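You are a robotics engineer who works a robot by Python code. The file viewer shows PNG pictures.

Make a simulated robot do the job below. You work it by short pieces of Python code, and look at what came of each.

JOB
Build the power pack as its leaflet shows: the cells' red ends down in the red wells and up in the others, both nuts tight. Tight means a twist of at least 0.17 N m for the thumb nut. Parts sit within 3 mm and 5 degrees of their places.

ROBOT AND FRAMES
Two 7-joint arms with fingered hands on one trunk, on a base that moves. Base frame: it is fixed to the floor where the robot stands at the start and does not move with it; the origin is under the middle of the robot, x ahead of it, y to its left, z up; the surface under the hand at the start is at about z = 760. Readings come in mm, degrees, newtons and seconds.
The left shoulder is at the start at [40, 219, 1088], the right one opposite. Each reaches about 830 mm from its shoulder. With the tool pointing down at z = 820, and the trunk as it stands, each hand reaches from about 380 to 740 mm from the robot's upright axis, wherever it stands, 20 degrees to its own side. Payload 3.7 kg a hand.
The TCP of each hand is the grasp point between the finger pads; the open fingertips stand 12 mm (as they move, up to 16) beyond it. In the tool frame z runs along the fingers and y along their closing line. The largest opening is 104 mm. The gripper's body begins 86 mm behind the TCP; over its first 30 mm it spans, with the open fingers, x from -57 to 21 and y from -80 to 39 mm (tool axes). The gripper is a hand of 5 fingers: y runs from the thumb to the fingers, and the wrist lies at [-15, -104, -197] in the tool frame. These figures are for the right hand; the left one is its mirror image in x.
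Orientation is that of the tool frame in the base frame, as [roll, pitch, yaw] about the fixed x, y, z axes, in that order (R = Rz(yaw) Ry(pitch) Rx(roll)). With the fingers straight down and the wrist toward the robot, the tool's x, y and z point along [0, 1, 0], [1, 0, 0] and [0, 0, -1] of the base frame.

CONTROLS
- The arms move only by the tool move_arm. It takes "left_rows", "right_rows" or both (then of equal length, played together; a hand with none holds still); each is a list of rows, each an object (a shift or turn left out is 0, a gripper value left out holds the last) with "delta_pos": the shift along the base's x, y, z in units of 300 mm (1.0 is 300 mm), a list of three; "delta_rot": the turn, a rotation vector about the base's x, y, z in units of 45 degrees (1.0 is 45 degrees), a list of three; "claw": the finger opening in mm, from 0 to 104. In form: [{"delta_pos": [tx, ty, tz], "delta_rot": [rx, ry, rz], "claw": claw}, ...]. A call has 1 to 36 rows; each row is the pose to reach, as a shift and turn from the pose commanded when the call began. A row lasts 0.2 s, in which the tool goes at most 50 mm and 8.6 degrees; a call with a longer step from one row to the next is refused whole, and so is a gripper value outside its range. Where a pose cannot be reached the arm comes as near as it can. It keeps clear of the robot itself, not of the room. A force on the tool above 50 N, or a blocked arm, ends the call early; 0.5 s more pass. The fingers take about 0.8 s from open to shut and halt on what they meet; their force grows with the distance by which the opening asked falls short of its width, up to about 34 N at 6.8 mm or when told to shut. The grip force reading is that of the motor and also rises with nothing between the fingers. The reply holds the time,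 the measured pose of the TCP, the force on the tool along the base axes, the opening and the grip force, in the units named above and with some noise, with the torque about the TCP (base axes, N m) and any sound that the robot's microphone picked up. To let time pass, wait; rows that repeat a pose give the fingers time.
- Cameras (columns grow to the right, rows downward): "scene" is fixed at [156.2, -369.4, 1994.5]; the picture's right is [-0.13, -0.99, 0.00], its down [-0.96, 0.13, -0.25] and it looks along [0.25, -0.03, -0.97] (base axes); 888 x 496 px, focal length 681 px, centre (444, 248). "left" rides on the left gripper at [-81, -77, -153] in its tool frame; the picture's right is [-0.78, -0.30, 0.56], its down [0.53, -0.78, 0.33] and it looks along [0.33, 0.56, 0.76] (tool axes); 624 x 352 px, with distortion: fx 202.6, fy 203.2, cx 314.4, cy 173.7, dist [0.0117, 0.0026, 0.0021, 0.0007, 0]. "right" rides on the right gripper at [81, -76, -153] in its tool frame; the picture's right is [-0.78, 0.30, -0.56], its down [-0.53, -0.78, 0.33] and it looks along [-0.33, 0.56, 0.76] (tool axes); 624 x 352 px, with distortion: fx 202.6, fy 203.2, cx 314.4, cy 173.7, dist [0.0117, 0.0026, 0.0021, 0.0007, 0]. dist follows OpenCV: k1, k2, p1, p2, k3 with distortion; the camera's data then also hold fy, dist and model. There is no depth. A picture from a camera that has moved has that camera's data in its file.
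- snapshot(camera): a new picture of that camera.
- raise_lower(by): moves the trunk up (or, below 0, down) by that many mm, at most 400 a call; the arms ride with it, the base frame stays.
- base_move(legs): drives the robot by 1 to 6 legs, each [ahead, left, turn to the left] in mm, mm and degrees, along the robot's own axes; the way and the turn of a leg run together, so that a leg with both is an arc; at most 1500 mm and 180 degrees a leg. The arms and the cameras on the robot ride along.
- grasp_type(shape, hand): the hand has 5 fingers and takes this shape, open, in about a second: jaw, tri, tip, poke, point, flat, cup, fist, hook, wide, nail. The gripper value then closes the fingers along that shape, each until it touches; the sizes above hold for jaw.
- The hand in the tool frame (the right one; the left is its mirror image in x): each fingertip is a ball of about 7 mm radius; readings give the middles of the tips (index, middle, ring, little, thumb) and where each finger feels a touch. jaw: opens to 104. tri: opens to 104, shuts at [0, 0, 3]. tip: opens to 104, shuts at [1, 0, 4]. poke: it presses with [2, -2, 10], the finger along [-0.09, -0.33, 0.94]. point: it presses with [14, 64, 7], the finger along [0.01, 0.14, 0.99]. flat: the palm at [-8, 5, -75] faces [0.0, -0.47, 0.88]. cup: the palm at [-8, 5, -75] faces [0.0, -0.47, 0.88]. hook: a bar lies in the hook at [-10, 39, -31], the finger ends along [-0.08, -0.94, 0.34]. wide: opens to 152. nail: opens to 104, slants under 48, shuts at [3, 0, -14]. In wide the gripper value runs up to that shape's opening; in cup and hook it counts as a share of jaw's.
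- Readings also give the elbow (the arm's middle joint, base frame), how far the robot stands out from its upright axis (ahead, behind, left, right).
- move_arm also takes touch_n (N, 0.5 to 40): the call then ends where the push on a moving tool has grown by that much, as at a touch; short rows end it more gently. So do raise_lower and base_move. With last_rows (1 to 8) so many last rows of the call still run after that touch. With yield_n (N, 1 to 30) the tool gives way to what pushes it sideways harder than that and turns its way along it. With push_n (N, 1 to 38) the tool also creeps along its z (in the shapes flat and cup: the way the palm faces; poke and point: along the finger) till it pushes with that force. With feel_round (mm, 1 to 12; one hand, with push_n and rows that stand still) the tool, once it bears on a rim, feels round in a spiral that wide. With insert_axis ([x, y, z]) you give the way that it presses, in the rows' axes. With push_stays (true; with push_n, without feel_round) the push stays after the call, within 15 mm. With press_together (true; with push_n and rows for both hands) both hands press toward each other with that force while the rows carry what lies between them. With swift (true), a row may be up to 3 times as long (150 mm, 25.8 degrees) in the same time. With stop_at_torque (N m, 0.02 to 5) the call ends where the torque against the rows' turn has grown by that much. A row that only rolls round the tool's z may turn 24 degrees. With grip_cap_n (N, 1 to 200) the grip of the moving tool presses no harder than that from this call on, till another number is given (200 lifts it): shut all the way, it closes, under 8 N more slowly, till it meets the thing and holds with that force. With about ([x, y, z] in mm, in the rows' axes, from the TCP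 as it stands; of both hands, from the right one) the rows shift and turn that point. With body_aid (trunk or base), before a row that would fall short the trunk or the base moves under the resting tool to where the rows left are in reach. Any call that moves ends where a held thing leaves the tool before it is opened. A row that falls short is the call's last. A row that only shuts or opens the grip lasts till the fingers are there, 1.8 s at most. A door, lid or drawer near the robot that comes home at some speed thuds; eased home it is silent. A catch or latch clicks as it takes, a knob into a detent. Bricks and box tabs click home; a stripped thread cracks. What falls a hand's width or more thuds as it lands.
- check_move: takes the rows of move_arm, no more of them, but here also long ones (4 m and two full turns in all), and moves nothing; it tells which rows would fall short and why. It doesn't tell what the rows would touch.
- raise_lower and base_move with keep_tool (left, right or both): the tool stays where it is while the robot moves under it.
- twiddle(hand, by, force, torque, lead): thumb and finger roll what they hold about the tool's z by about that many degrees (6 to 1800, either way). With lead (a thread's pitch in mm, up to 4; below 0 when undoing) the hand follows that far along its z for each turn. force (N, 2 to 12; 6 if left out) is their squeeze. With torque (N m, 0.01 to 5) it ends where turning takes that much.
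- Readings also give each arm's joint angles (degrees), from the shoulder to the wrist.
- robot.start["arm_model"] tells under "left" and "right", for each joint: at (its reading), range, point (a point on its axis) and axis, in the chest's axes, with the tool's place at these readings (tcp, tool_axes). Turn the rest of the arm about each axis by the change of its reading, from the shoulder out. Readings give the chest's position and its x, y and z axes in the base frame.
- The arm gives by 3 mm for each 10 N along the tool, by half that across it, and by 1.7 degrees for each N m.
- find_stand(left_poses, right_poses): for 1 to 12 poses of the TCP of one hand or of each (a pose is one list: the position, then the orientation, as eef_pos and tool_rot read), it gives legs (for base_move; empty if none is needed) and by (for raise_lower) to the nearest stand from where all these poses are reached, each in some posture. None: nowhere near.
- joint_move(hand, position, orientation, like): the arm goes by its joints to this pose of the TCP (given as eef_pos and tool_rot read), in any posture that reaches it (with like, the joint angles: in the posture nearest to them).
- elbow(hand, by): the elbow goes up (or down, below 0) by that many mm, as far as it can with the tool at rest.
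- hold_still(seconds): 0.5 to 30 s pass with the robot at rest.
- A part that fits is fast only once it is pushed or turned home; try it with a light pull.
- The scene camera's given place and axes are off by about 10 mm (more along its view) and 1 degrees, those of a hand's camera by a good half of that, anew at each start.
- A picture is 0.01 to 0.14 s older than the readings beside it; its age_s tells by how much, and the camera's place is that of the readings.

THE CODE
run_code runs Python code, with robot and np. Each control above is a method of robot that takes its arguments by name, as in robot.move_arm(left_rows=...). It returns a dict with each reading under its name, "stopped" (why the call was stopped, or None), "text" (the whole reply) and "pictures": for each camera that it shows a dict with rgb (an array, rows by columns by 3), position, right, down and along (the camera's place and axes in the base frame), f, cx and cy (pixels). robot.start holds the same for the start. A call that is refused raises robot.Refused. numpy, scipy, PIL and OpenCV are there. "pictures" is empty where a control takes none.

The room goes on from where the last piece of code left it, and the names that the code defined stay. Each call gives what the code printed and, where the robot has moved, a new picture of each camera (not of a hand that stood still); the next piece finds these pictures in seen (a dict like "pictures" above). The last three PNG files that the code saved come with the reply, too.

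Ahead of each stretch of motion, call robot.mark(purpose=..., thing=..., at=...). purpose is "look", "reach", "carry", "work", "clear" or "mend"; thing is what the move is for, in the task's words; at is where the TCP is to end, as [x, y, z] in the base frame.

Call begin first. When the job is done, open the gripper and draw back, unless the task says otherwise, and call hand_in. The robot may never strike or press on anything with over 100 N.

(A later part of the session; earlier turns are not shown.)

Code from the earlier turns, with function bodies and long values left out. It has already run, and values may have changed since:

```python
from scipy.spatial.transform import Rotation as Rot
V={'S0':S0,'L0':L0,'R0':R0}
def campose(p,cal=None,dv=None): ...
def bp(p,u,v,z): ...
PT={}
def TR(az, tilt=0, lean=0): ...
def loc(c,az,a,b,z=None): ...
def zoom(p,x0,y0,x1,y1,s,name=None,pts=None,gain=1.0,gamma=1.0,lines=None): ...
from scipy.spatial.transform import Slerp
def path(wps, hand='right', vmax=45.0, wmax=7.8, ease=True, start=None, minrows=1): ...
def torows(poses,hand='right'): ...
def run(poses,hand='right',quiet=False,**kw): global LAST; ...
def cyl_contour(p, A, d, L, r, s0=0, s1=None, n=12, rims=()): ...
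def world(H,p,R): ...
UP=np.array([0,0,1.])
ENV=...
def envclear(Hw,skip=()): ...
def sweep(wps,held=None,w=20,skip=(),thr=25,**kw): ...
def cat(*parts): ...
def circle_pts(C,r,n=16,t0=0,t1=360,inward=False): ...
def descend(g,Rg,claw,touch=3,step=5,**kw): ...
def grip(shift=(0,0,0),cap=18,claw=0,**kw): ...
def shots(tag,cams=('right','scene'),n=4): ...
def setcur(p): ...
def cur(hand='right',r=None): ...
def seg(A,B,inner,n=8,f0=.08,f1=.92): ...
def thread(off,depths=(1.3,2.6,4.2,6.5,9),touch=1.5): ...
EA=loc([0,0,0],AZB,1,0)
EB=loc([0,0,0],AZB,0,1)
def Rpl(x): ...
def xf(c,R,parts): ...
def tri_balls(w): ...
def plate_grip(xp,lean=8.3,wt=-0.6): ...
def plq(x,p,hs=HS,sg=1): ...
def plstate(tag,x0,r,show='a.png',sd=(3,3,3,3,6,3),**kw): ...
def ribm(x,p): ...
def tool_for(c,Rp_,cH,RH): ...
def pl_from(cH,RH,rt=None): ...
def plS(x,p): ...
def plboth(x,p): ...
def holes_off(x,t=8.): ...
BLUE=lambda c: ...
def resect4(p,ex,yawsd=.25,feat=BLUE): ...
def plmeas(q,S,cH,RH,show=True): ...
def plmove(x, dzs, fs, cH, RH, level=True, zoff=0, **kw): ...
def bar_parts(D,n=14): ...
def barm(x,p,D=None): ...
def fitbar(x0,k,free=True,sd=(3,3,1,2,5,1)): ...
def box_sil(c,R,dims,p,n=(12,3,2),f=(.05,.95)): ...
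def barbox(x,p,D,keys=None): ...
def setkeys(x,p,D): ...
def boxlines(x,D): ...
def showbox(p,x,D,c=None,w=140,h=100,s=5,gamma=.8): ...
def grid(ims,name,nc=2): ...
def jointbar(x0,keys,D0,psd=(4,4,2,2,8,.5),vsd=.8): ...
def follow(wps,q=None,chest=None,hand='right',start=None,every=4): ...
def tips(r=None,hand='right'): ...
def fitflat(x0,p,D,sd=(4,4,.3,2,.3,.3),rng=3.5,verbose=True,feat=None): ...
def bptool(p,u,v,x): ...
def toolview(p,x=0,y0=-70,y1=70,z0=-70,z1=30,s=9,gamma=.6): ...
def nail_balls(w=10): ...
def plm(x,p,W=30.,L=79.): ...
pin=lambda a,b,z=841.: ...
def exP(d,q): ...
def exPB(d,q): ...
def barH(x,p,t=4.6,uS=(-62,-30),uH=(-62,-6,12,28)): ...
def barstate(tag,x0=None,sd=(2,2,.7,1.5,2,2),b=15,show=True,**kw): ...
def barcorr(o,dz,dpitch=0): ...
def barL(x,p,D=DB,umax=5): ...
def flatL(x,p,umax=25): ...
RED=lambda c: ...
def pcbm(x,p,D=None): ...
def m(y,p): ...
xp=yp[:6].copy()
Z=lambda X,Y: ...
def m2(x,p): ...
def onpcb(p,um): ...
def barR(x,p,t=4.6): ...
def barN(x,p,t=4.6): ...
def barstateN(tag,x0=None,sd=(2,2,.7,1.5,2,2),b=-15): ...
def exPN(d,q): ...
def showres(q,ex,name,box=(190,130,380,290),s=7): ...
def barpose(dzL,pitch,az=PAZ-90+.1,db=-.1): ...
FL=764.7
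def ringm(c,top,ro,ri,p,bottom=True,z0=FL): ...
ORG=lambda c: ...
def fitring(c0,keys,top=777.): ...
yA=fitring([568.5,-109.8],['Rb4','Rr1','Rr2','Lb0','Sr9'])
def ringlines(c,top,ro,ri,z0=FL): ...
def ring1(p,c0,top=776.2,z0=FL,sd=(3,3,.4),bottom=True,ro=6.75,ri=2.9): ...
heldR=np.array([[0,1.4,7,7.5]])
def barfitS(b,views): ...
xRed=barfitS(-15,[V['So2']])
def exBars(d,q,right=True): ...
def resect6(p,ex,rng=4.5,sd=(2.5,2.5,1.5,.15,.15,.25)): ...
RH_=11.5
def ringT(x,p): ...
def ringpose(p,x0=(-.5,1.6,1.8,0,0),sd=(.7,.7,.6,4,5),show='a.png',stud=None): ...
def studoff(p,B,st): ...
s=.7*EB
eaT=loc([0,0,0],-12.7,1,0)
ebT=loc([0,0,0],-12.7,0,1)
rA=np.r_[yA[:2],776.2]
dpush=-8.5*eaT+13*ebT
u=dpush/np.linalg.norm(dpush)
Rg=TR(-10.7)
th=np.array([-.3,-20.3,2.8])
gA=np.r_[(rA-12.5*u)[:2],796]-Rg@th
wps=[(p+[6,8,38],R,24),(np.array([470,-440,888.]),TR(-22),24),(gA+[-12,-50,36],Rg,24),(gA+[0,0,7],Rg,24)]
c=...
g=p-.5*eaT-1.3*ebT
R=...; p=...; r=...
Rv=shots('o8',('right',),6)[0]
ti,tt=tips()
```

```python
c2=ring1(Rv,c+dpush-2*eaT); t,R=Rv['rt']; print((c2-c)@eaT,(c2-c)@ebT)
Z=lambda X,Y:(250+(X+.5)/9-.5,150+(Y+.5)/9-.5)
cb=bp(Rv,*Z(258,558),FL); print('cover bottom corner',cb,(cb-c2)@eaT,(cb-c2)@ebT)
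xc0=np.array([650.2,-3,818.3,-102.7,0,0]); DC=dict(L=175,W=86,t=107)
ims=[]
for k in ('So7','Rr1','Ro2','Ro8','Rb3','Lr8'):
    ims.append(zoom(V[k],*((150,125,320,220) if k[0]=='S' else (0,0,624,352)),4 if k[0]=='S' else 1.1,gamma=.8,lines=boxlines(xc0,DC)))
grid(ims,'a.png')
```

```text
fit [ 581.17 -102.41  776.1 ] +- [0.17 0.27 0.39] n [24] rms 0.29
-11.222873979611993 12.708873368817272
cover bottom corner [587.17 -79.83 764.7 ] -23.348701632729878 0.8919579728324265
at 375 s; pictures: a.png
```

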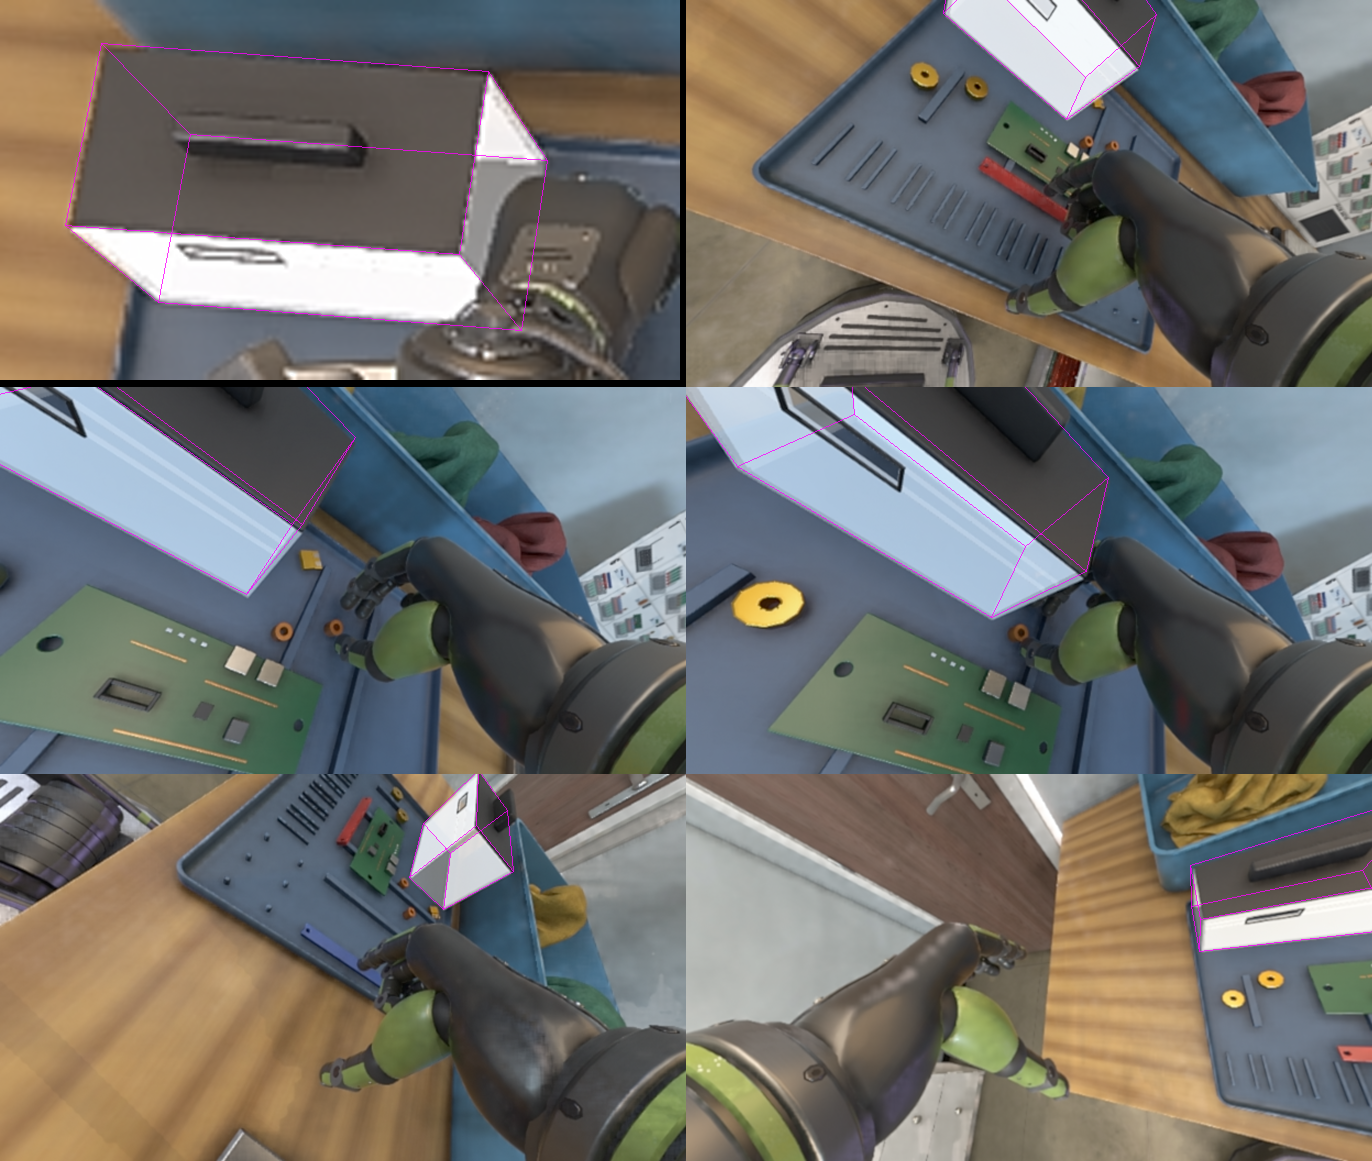

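```python
p,R=cur(); Rg=TR(-21.5); g=np.r_[c2[:2],783]-Rg@np.array([-1.0,.8,0]); sl=Slerp([0,1],Rot.from_matrix([R,Rg]))
ENV['cover']=('b',np.array([650.2,-3,871.7]),-12.7,87.5,43,872); ENV['ribR']=('b',loc([590,-135,0],-12.7,-5,-30),-12.7,4,80,772)
print({k:round(float(v),1) for k,v in envclear(world(tri_balls(20),g-[0,0,6],Rg)).items() if v<15})
robot.mark(purpose='reach',thing='second orange ring',at=list(map(float,(g-[0,0,6]).round())))
r=run([(p+(g-p)*[.25,.25,0]-3*ebT,sl(.35).as_matrix(),25),(p+(g-p)*.8,sl(.8).as_matrix(),21),(g,Rg,21)],touch_n=2)
Rv=shots('o9',('right',),5)[0]; c3=ring1(Rv,c2); t,R=Rv['rt']; print((c3-t)@R)
zoom(Rv,250,150,370,270,9,'a.png',gamma=.7,lines=ringlines(c3,c3[2],6.75,2.9))
```

```text
{'cover': 2.5, 'tray': -8.8, 'table': 2.8, 'pcb': 4.0, 'ribR': 3.0}
t 375.9 stopped: None | pos [581.3, -102.1, 783.9] rot [179.8, 0.2, 68.7] F [-0.1, -0.1, 0.3] T [-0.02, -0.03, 0.01] w 22.1 gf 0.1
  q [92.3, 24.9, -96.2, 90.5, 54.6, -83.9, 90.4] tips [9.1, 18.3, 4.5] [0.0, -18.1, 3.0] chest [2.8, 1.4, 996.6]
  >> right joints allow a turn about the tool's z of: [90.0, -140.0]
fit [ 581.41 -101.69  776.12] +- [0.15 0.31 0.39] n [23] rms 0.21
[ 0.54 -0.37  6.28]
at 376 s; pictures: scene, right, a.png
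```

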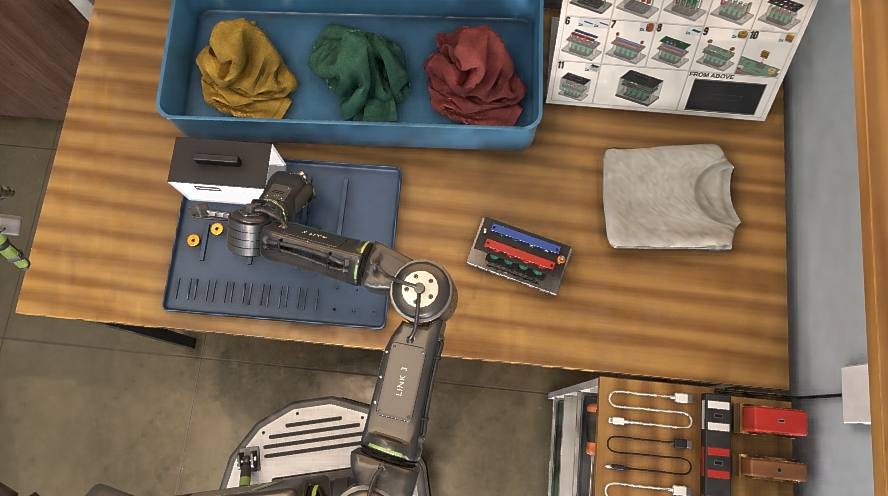

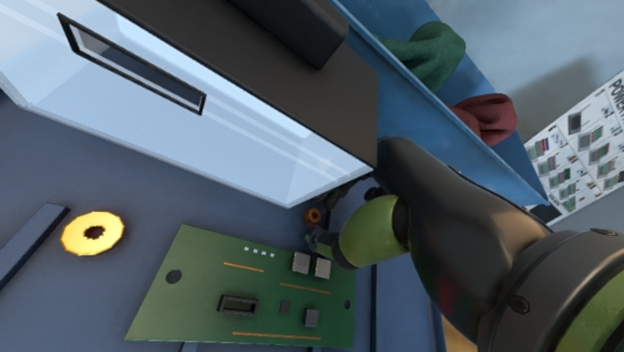

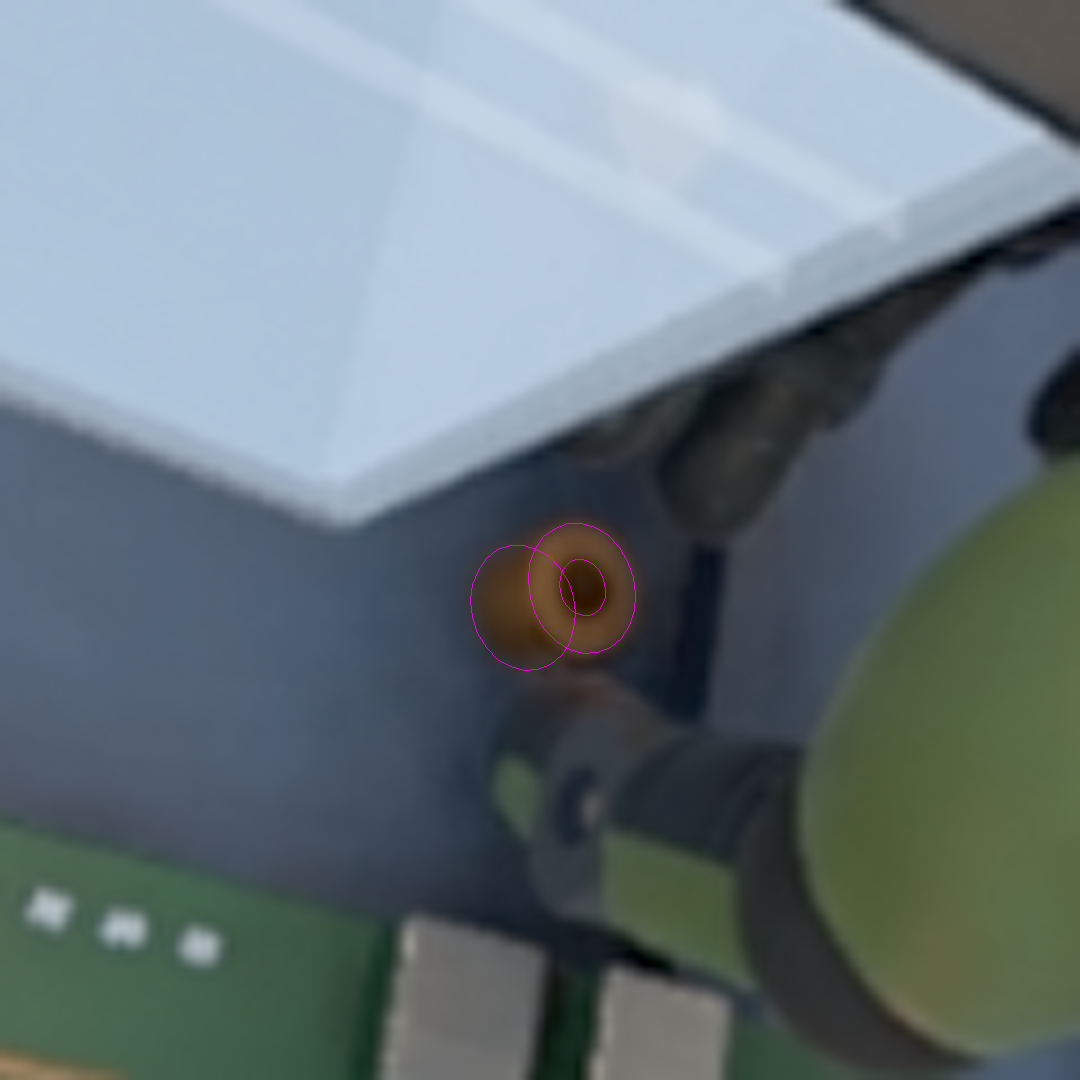

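```python
p,R=cur(); g=p+R@np.array([.7,-.8,0]); g[2]=775
r=descend(g,R,None,touch=1.5,step=3)
r=grip((0,0,.1),cap=4)
sL=PT['studL']; robot.mark(purpose='carry',thing='second orange ring',at=list(map(float,np.r_[sL[:2],852].round())))
p,R=cur(); r=run([(p+[0,0,5],R,0),(p+[0,0,14]+2*eaT,R,0)])
Rv=shots('o10',('right',),6)[0]; xg,B=ringpose(Rv,x0=(-.5,2.1,1.2,0,0),sd=(.7,.7,.5,3,3))
```

```text
t 377.3 stopped: stopped in row 3 (right hand): the force on the tool changed by as much as was asked; the commanded pose now lies on the row's line, as far along as the tool got | pos [579.9, -100.3, 776.9] rot [180.0, 0.2, 68.9] F [-0.8, 0.9, 2.6] T [0.03, 0.02, 0.02] w 20.1 gf 0.1
  q [91.6, 24.8, -96.3, 90.5, 54.0, -83.6, 90.8] tips [9.1, 18.3, 4.5] [0.0, -18.1, 3.0] chest [2.5, 1.5, 996.6]
  >> right_touch: [-, -, -, -, [4.0, -22.6, 13.1]]
  >> right joints allow a turn about the tool's z of: [90.0, -140.0]
  >> stopped in row 3 (right hand): the force on the tool changed by as much as was asked; the commanded pose now lies on the row's line, as far along as the tool got
t 378.4 stopped: None | pos [580.0, -100.5, 776.7] rot [180.0, 0.3, 68.9] F [-0.4, -0.3, 1.8] T [0.0, -0.01, 0.01] w 4.7 gf 4.2
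  q [91.6, 24.8, -96.4, 90.5, 54.0, -83.6, 90.8] tips [8.6, 10.9, 4.3] [-0.5, -9.8, 2.9] chest [2.6, 1.5, 996.6]
  >> right_touch: [[5.4, 7.2, 4.4], [-5.1, 5.9, 3.9], -, -, [0.5, -7.1, 5.6]]
  >> right joints allow a turn about the tool's z of: [90.0, -140.0]
t 379.3 stopped: None | pos [578.1, -104.3, 789.3] rot [180.0, 0.3, 68.9] F [-0.1, 0.8, -0.3] T [-0.03, -0.02, 0.0] w 3.4 gf 3.9
  q [92.6, 25.4, -95.4, 91.0, 55.0, -84.7, 89.8] tips [8.5, 9.6, 4.5] [-0.5, -9.8, 2.9] chest [2.7, 1.4, 996.6]
  >> right_touch: [[4.3, 7.1, 4.6], [-4.5, 6.1, 3.5], -, -, [0.5, -3.7, 3.7]]
  >> right joints allow a turn about the tool's z of: [90.0, -140.0]
fit [-0.9   3.61  0.65  0.26 -1.5 ] +- [0.27 0.25 0.43 1.33 1.79] n [24] rms 0.19
at 379 s; pictures: scene, right, a.png
```

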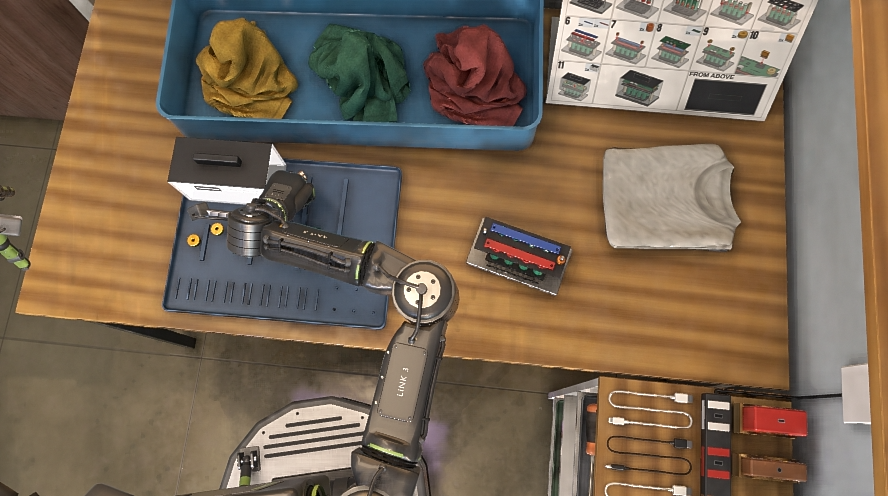

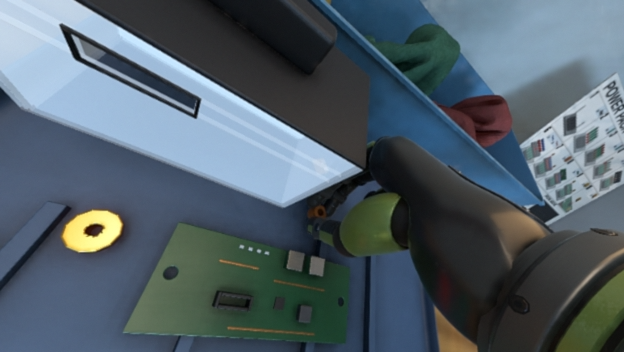

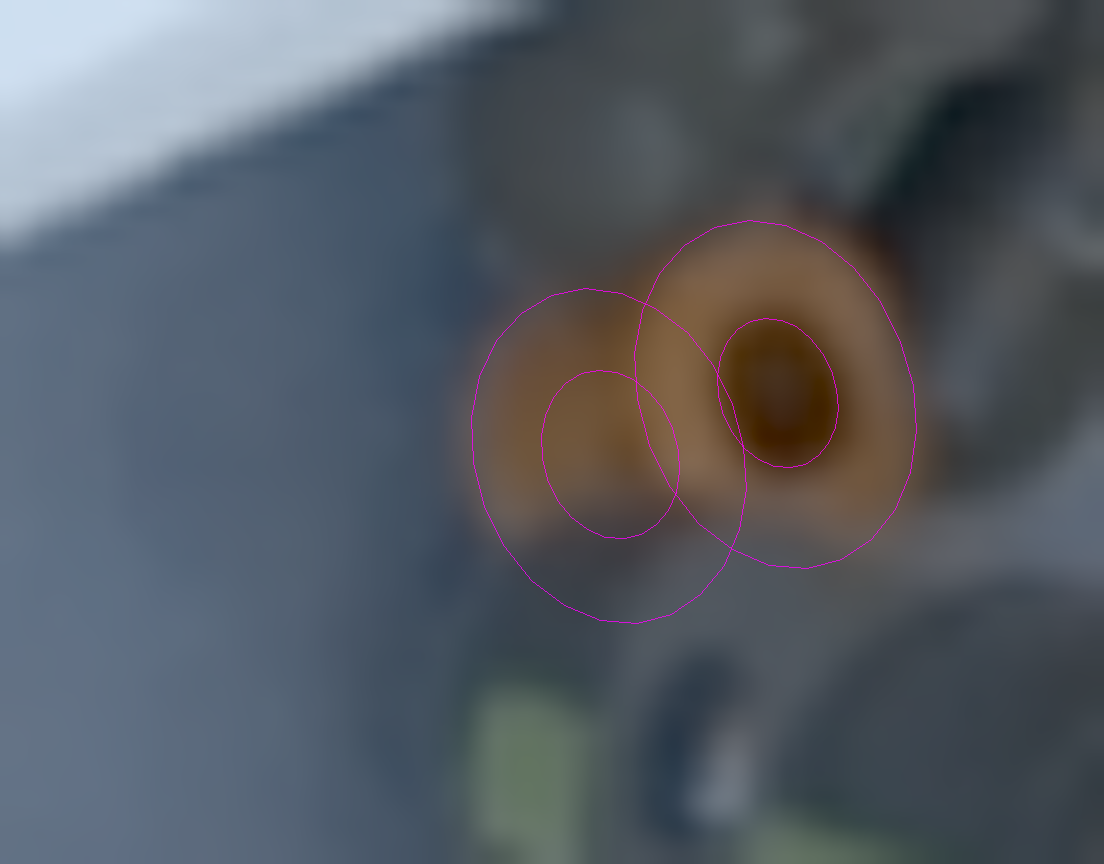

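```python
cR=np.array([-.5,2.2,-.2]); Rg=TR(-28.5); gT=np.r_[sL[:2],862.8+5+11.5]-Rg@cR-[.9,.9,0]
p,R=cur(); wps=[(p+[-8,-20,22],R,0),(np.array([520,-280,848.]),TR(-24),0),(gT+[12,40,10],Rg,0),(gT+[0,0,3],Rg,0)]
sweep(wps,held=heldR,w=4,skip=('tray','table'))
r=run(path(wps,vmax=30)+[(gT+[0,0,1],Rg,0),(gT,Rg,0)]); Rv,S=shots('o11',n=8)
def exLeft(d,q):
    A=lambda a,b,z=835.:pin(a,b,z)+d; Rb=Rpl(xRed); B=lambda u,v,w=0:xRed[:3]+Rb@[u,v,w]+d
    return [seg(A(-79,-30),A(-79,30),5*EA,12,.03,.97),seg(A(-79,-30,827),A(-66,-30,827),5*EB,4),circle_pts(B(-58,0),2.15,8),seg(B(-62.15,-6.9,-4.6),B(-62.15,6.9,-4.6),3*EA,4,.15,.85),seg(B(-62,6.9),B(-52,6.9),-3*EB,3),
            seg(PT['bsNL']+d,PT['bsFL']+d,5*EA,12,.05,.95),seg(PT['bsNLb']+d,PT['bsNRb']+d,5*EB,12,.03,.8),seg(PT['bsFL']+d,PT['bsFR']+d,-5*EB,4,.01,.12),cyl_contour(q,PT['studLb']+d,UP,90,7.5,5,30,5)]
resect6(Rv,exLeft); setcur(Rv); showres(Rv,exLeft,'b.png',box=(220,160,380,300),s=8)
xg,B=ringpose(Rv,x0=(-.5,2.2,-.1,0,0),sd=(.9,.9,.3,3,3),stud=sL); off=studoff(Rv,B,sL)
```

```text
clear {'cover': (14.2, 0.02), 'pcb': (18.0, 0.02), 'ribR': (12.1, 0.02), 'studL': (4.1, 1.0), 'plate': (24.6, 1.0)} rows 10
t 383.3 stopped: None | pos [460.9, -447.8, 880.8] rot [180.0, -0.1, 61.7] F [0.3, 0.2, 0.9] T [0.0, 0.0, -0.02] w 2.7 gf 4.0
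  q [102.4, 82.1, -87.6, 110.3, 66.0, -82.1, 56.1] tips [9.1, 9.2, 3.1] [0.8, -8.0, 3.6] chest [2.6, -1.3, 996.3]
  >> right_touch: [[4.5, 4.9, 3.6], [-4.8, 4.5, 3.5], -, -, [0.4, -5.5, 3.0]]
  >> right joints allow a turn about the tool's z of: [140.0, -140.0]
fit [-1.22 -0.35 -0.88 -0.21  0.39 -0.2 ] +- [0.17 0.31 0.72 0.12 0.11 0.12] n [68] rms 0.39
fit [-0.09 -0.38  0.12 -0.74  0.75] +- [0.24 0.27 0.29 1.49 2.19] n [15] rms 0.36
ring bottom - stud top (a,b,z) 0.52 -2.94 7.2
at 383 s; pictures: scene, right, b.png, a.png
```

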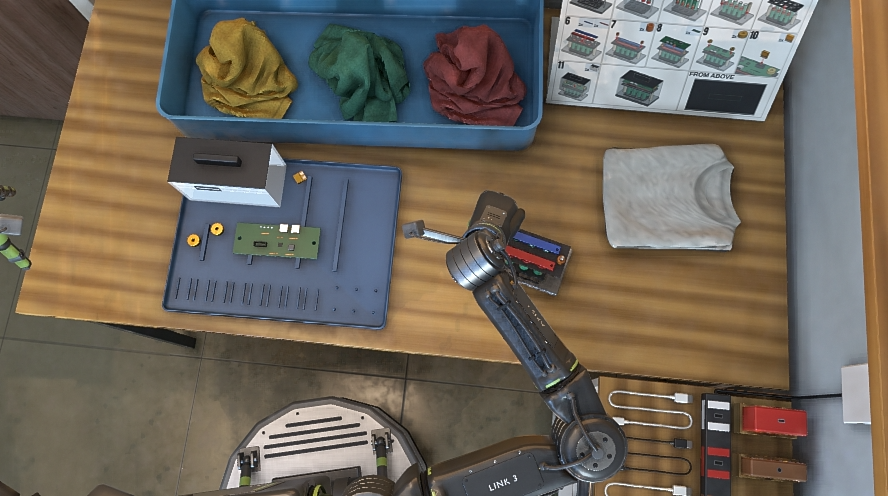

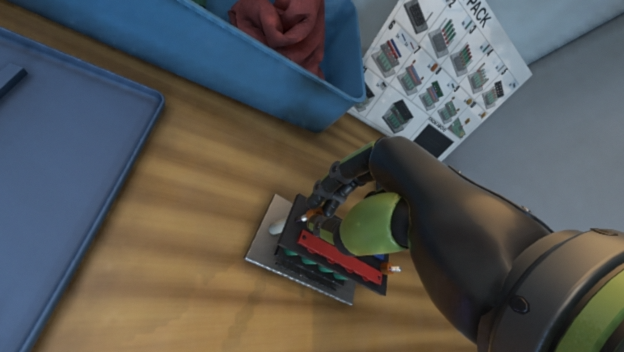

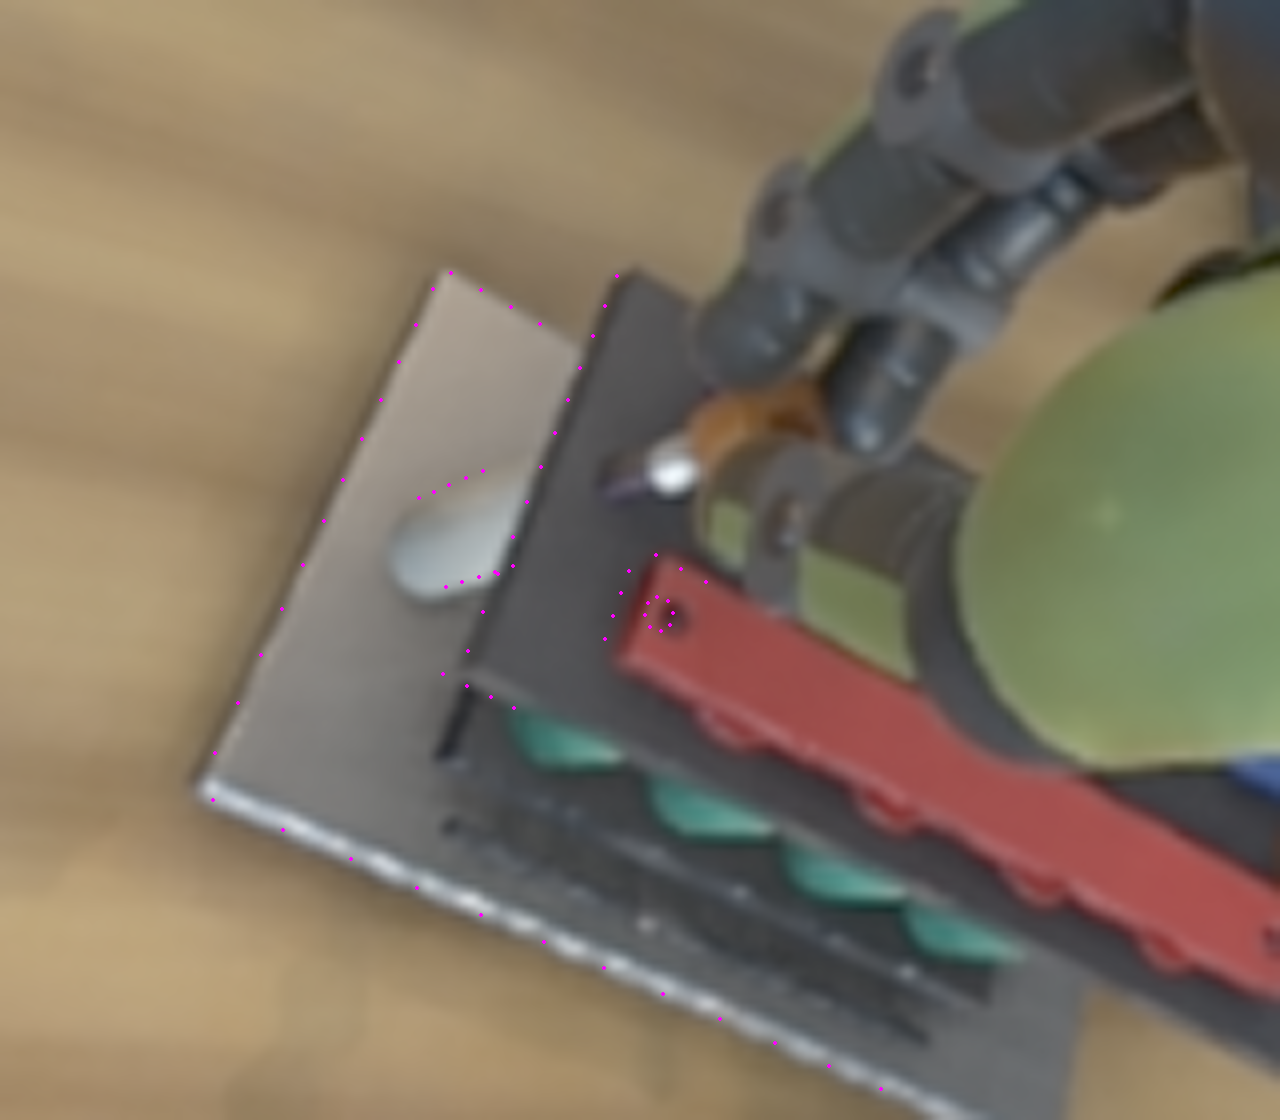

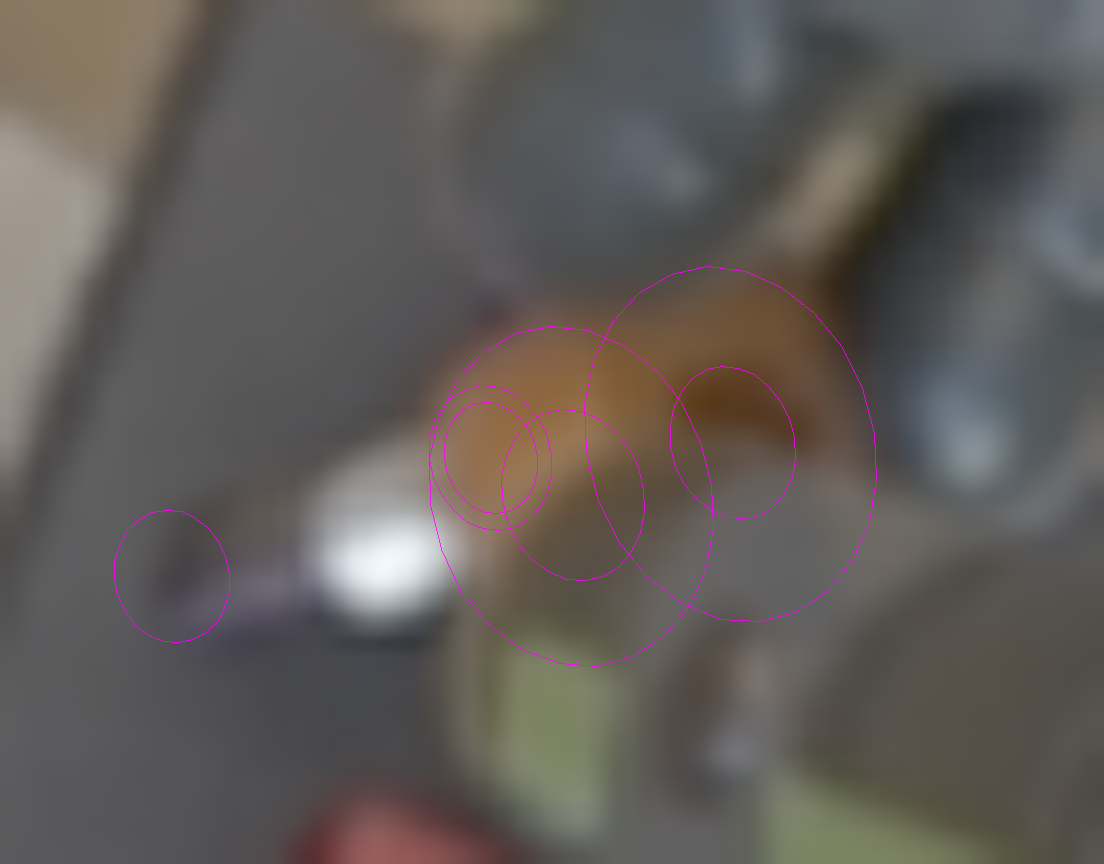

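```python
xRed=barfitS(-15,[V['So7']]); xBlue=barfitS(15,[V['So7']])
def exLeft(d,q):
    A=lambda a,b,z=835.:pin(a,b,z)+d; Rb=Rpl(xRed); B=lambda u,v,w=0:xRed[:3]+Rb@[u,v,w]+d
    return [seg(A(-79,-24,827),A(-79,30,827),5*EA,10,.03,.97),seg(A(-79,30),A(-72,30),-5*EB,3),circle_pts(B(-58,0),2.15,8),circle_pts(B(58,0),2.15,8),seg(B(-62,6.9),B(-52,6.9),-3*EB,3),seg(B(15,6.9),B(55,6.9),-3*EB,5),
            seg(PT['bsNL']+d,PT['bsFL']+d,5*EA,12,.05,.95),seg(PT['bsFL']+d,PT['bsFR']+d,-5*EB,4,.01,.12),seg(PT['bsNR']+d,PT['bsFR']+d,-5*EA,4,.03,.2),circle_pts(PT['studR']+d,2.3,6,-150,-30),seg(A(79,-30),A(79,-8),-5*EA,4),seg(A(55,-30,827),A(79,-30,827),5*EB,4)]
resect6(Rv,exLeft); setcur(Rv); showres(Rv,exLeft,'b.png',box=(235,180,410,315),s=8); t,R=Rv['rt']; print(t,(sL-t)@R)
def ringT(x,p):
    t,R=p['rt']; T=t+R@np.array(x[:3]); d=R@np.array([np.tan(np.radians(x[3])),np.tan(np.radians(x[4])),1]); d/=np.linalg.norm(d); B=T+d*RH_
    o=campose(p)[0]; w=o-B; w-=(w@d)*d; w/=np.linalg.norm(w); v=np.cross(d,w); sg=np.sign(v@R[:,1])
    E=lambda a0,a1,n:(lambda a:np.outer(np.cos(a),w)+sg*np.outer(np.sin(a),v))(np.radians(np.linspace(a0,a1,n)))
    e=E(*HOLEARC); eb_=E(15,70,6); et=E(165,200,4)
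    return cat((T+2.9*e,T+6*e,np.cross(d,e)),(B+6.75*eb_,B-8*d+0*eb_,np.cross(d,eb_)),(T+6.75*et,T+0*et,np.cross(d,et)))
HOLEARC=(25,170,7)
xg,B=ringpose(Rv,x0=(-.6,1.4,1.5,0,0),sd=(.6,.8,1.2,3,4),stud=sL); off=studoff(Rv,B,sL); print(B)
```

```text
fit [ 418.24 -502.42  839.63 -118.54    0.02    0.  ] +- [0.14 0.17 0.2  0.16 0.2  0.2 ] n [50] rms 0.2
fit [ 444.59 -517.08  839.62 -118.5     0.01   -0.  ] +- [0.14 0.17 0.2  0.16 0.2  0.2 ] n [50] rms 0.18
fit [-2.19 -0.9   1.83  0.53 -0.13  0.23] +- [0.12 0.23 0.34 0.11 0.12 0.1 ] n [71] rms 0.38
[ 463.13 -446.07  877.81] [-0.93  1.55 15.03]
fit [-1.01  0.33  2.17 -1.13  0.92] +- [0.4  0.42 0.72 1.44 2.76] n [15] rms 0.23
ring bottom - stud top (a,b,z) 0.3 -1.05 1.36
[-1.24  0.51 13.66]
at 383 s; pictures: b.png, a.png
```

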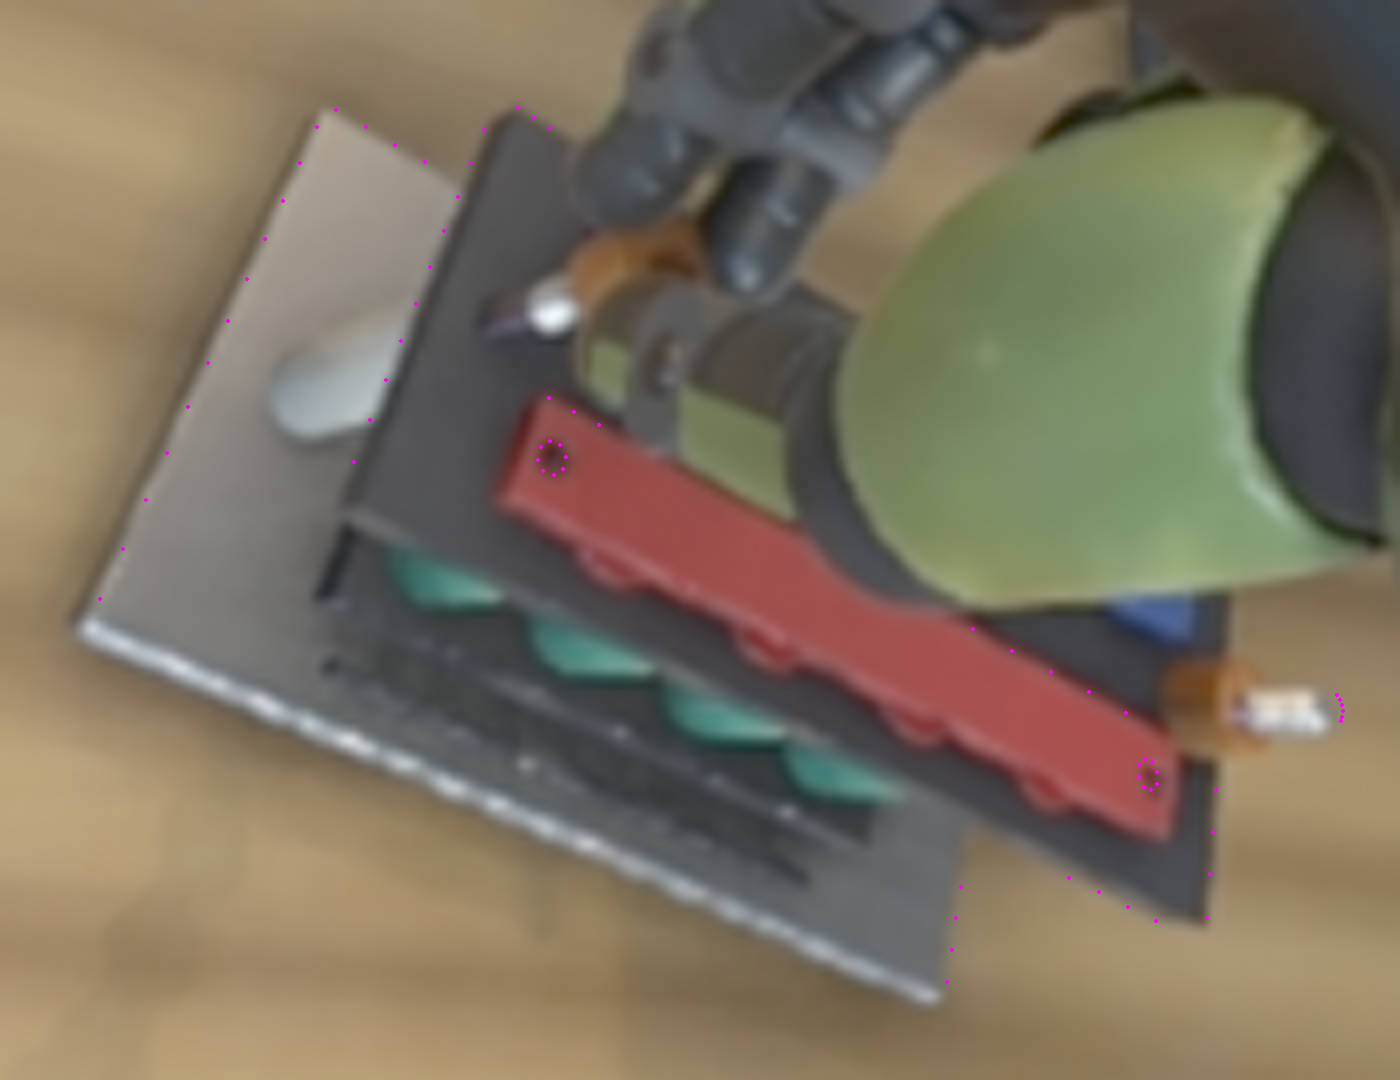

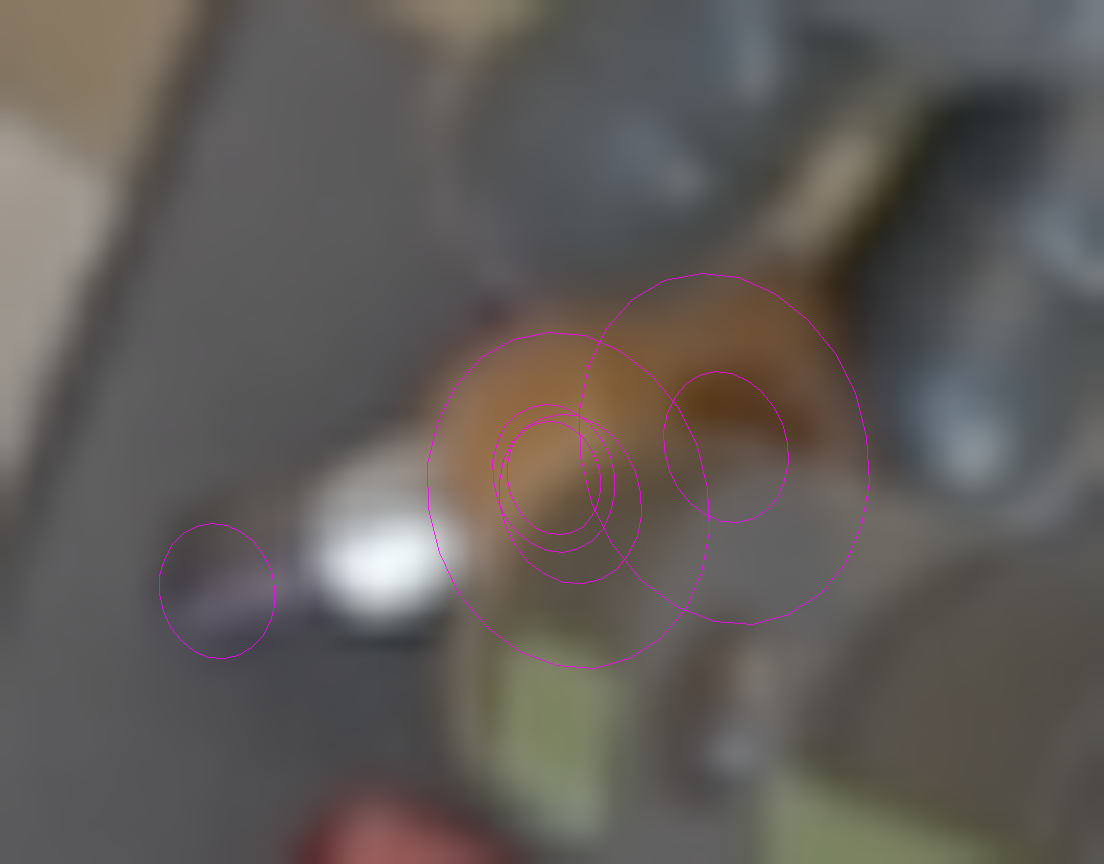

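```python
off2=.2*EA-.75*EB+[0,0,1.6]
r=thread(off2,depths=(1.3,2.6,4.5,8,12),touch=2)
Rv=shots('o12',('right',),6)[0]; resect6(Rv,exLeft); setcur(Rv)
xg,B=ringpose(Rv,x0=(-1,.7,2,0,0),sd=(.7,.8,1.5,3,4),stud=sL); off=studoff(Rv,B,sL)
```

```text
t 385.3 stopped: None | pos [462.6, -446.2, 866.8] rot [180.0, -0.1, 61.7] F [0.0, -0.6, -0.5] T [-0.06, 0.01, 0.0] w 2.7 gf 3.8
  q [100.6, 82.4, -88.4, 110.8, 64.7, -80.2, 57.3] tips [9.1, 9.2, 3.1] [0.8, -8.0, 3.6] chest [2.5, -1.4, 996.3]
  >> right_touch: [[5.2, 4.7, 4.3], [-5.3, 4.9, 3.7], -, -, [-0.2, -5.1, 3.3]]
  >> right joints allow a turn about the tool's z of: [140.0, -170.0]
fit [-1.26  0.59  3.94  0.48 -0.17  0.36] +- [0.11 0.21 0.28 0.11 0.12 0.1 ] n [71] rms 0.41
fit [-1.25  0.34  2.21 -1.36  1.57] +- [0.45 0.45 0.82 1.42 2.64] n [15] rms 0.14
ring bottom - stud top (a,b,z) 0.07 0.82 -13.9
at 385 s; pictures: scene, right, a.png
```

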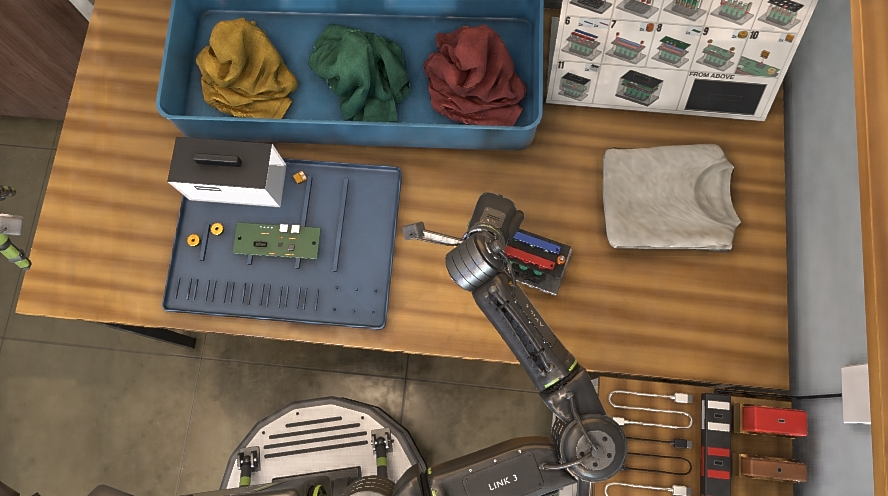

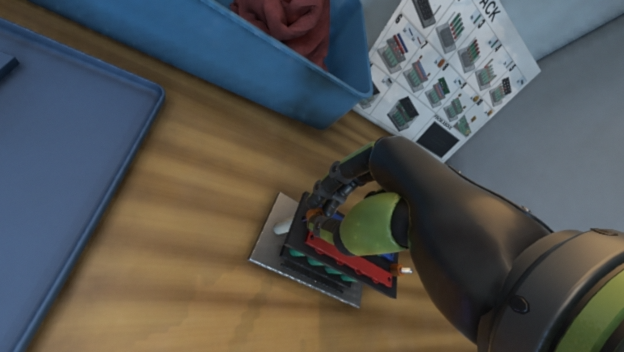

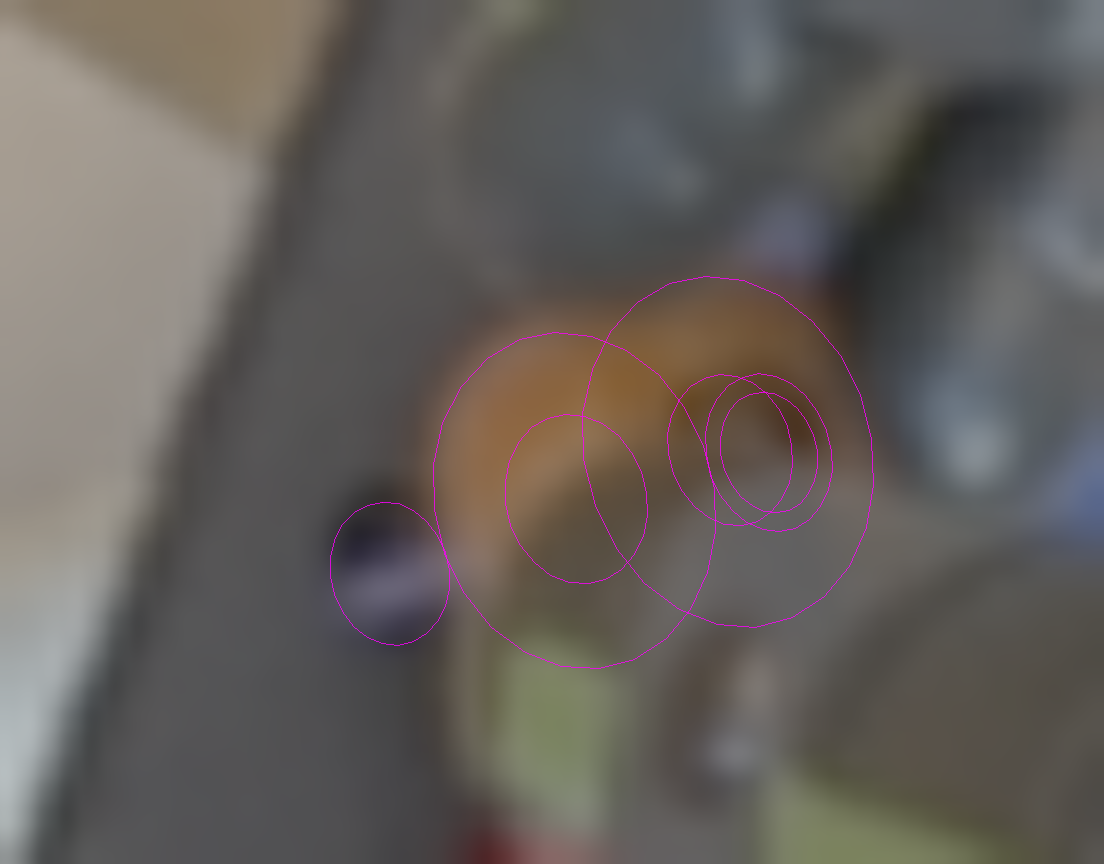

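```python
p,R=cur(); r=run([(p-.3*EB-[0,0,h],R,None) for h in (3.5,7.5,10.5,11.5)],touch_n=2.5)
p,R=cur(); Pp=np.r_[xp[:2],777.]; Pk=pin(0,0,851)
print('A: pick at 168')
wA=[(p+[0,0,40],R,24)]+[(p+[0,0,40]+(Pp+[0,0,60]-p-[0,0,40])*f,TR(-28.5+196.7*f),70) for f in (.25,.5,.75,1)]+[(Pp,TR(168.2),70)]
qa=follow(wA,every=8)
print('B: place at 151')
wB=[(p+[0,0,40],R,24),(Pp+[0,0,60],TR(-11.8),70),(Pp,TR(-11.8),70),(Pp+[0,0,60],TR(-11.8),70)]+[(Pp+[0,0,60]+(Pk+[0,0,40]-Pp-[0,0,60])*f,TR(-11.8+163.3*f),70) for f in (.25,.5,.75,1)]+[(Pk,TR(151.5),70)]
qb=follow(wB,every=10)
for w in (wA,wB): print(robot.check_move(right_rows=torows(w))['text'].split('\ntime_s')[0][:700])
```

```text
t 386.4 stopped: None | pos [462.1, -447.0, 855.3] rot [179.9, -0.2, 61.7] F [0.4, -2.3, 0.9] T [0.0, -0.01, 0.0] w 2.8 gf 2.7
  q [99.3, 82.8, -89.0, 111.3, 63.7, -78.6, 58.1] tips [9.1, 9.2, 3.1] [0.8, -8.0, 3.6] chest [2.5, -1.5, 996.3]
  >> right_touch: [[5.0, 4.9, 3.9], [-5.8, 4.9, 4.6], -, -, [-0.7, -4.8, 3.4]]
  >> right joints allow a turn about the tool's z of: [140.0, -180.0]
A: pick at 168
[100.  82. -88. 110.  65. -80.  57.] err 0.0 elbow [ 102. -530. 1010.] cam-forearm 109
[102.  83. -86. 108.  77. -73.  34.] err 0.0 elbow [ 100. -531. 1012.] cam-forearm 109
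[100.  78. -86. 106.  90. -66.  10.] err 0.0 elbow [ 125. -525. 1014.] cam-forearm 109
[ 96.  71. -85.  99. 106. -66. -19.] err 0.0 elbow [ 164. -511. 1014.] cam-forearm 108
[ 93.  60. -82.  89. 117. -73. -45.] err 0.0 elbow [ 218. -482. 1010.] cam-forearm 93
[ 91.  46. -81.  77. 123. -86. -67.] err 0.0 elbow [ 276. -432. 1006.] cam-forearm 63
[  91.   29.  -82.   61.  124. -100.  -89.] err 0.0 elbow [ 327. -357. 1006.] cam-forearm 33
[  95.    9.  -91.   39.  126. -112. -116.] err 0.0 elbow [ 356. -247. 1023.] cam-forearm 52
[  97.   -5. -138.   26.  159. -108. -144.] err 0.0 elbow [ 355. -176. 1023.] cam-forearm 87
B: place at 151
[100.  82. -88. 110.  65. -80.  57.] err 0.0 elbow [ 102. -530. 1010.] cam-forearm 109
[102.  70. -87. 115.  66. -87.  67.] err 0.0 elbow [ 166. -509. 1026.] cam-forearm 109
[100.  49. -88. 115.  64. -91.  82.] err 0.0 elbow [ 259. -446. 1039.] cam-forearm 109
[ 97.  28. -90. 104.  60. -91.  89.] err 0.0 elbow [ 329. -348. 1034.] cam-forearm 109
[ 96.  27. -91. 104.  59. -90.  89.] err 0.0 elbow [ 331. -344. 1029.] cam-forearm 109
[ 96.  47. -88. 112.  67. -71.  54.] err 0.0 elbow [ 272. -435. 1022.] cam-forearm 109
[ 93.  62. -84. 107.  92. -61.   3.] err 0.0 elbow [ 207. -490. 1009.] cam-forearm 109
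[ 90.  66. -78.  92. 116. -75. -44.] err 0.0 elbow [ 188. -501. 1001.] cam-forearm 92
[ 90.  63. -76.  73. 123. -99. -79.] err 0.0 elbow [ 204. -492. 1003.] cam-forearm 34
[ 117.   53. -128.   51.  141. -112. -126.] err 0.1 elbow [ 227. -463. 1080.] cam-forearm 65
[ 126.   52. -144.   54.  132. -112. -158.] err 14.4 elbow [ 215. -462. 1105.] cam-forearm 99
[ 119.   50. -144.   49.  134. -112. -163.] err 7.7 elbow [ 233. -456. 1087.] cam-forearm 102
right hand would fall short: row 5, 6 (row 5: joint 3, 6, 7 at its end (1 is at the shoulder); short by 15.0 mm and 48.0 degrees; another posture of the arm reaches the last pose; with body_aid the robot looks for a place from which the rows are in reach)
right fingertips at the last pose, as now bent (base frame): [[509.0, -75.0, 773.0], [513.0, -58.0, 773.0], [531.0, -45.0, 838.0], [534.0, -34.0, 844.0], [528.0, -70.0, 774.0]]
right hand would fall short: row 8, 9 (row 8: joint 3, 6 at its end (1 is at the shoulder); short by 44.0 mm and 16.0 degrees; another posture of the arm reaches the last pose; with body_aid the robot looks for a place from which the rows are in reach)
right fingertips at the last pose, as now bent (base frame): [[417.0, -512.0, 847.0], [426.0, -496.0, 847.0], [447.0, -489.0, 912.0], [453.0, -479.0, 918.0], [436.0, -512.0, 848.0]]
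at 386 s; pictures: scene, right
```

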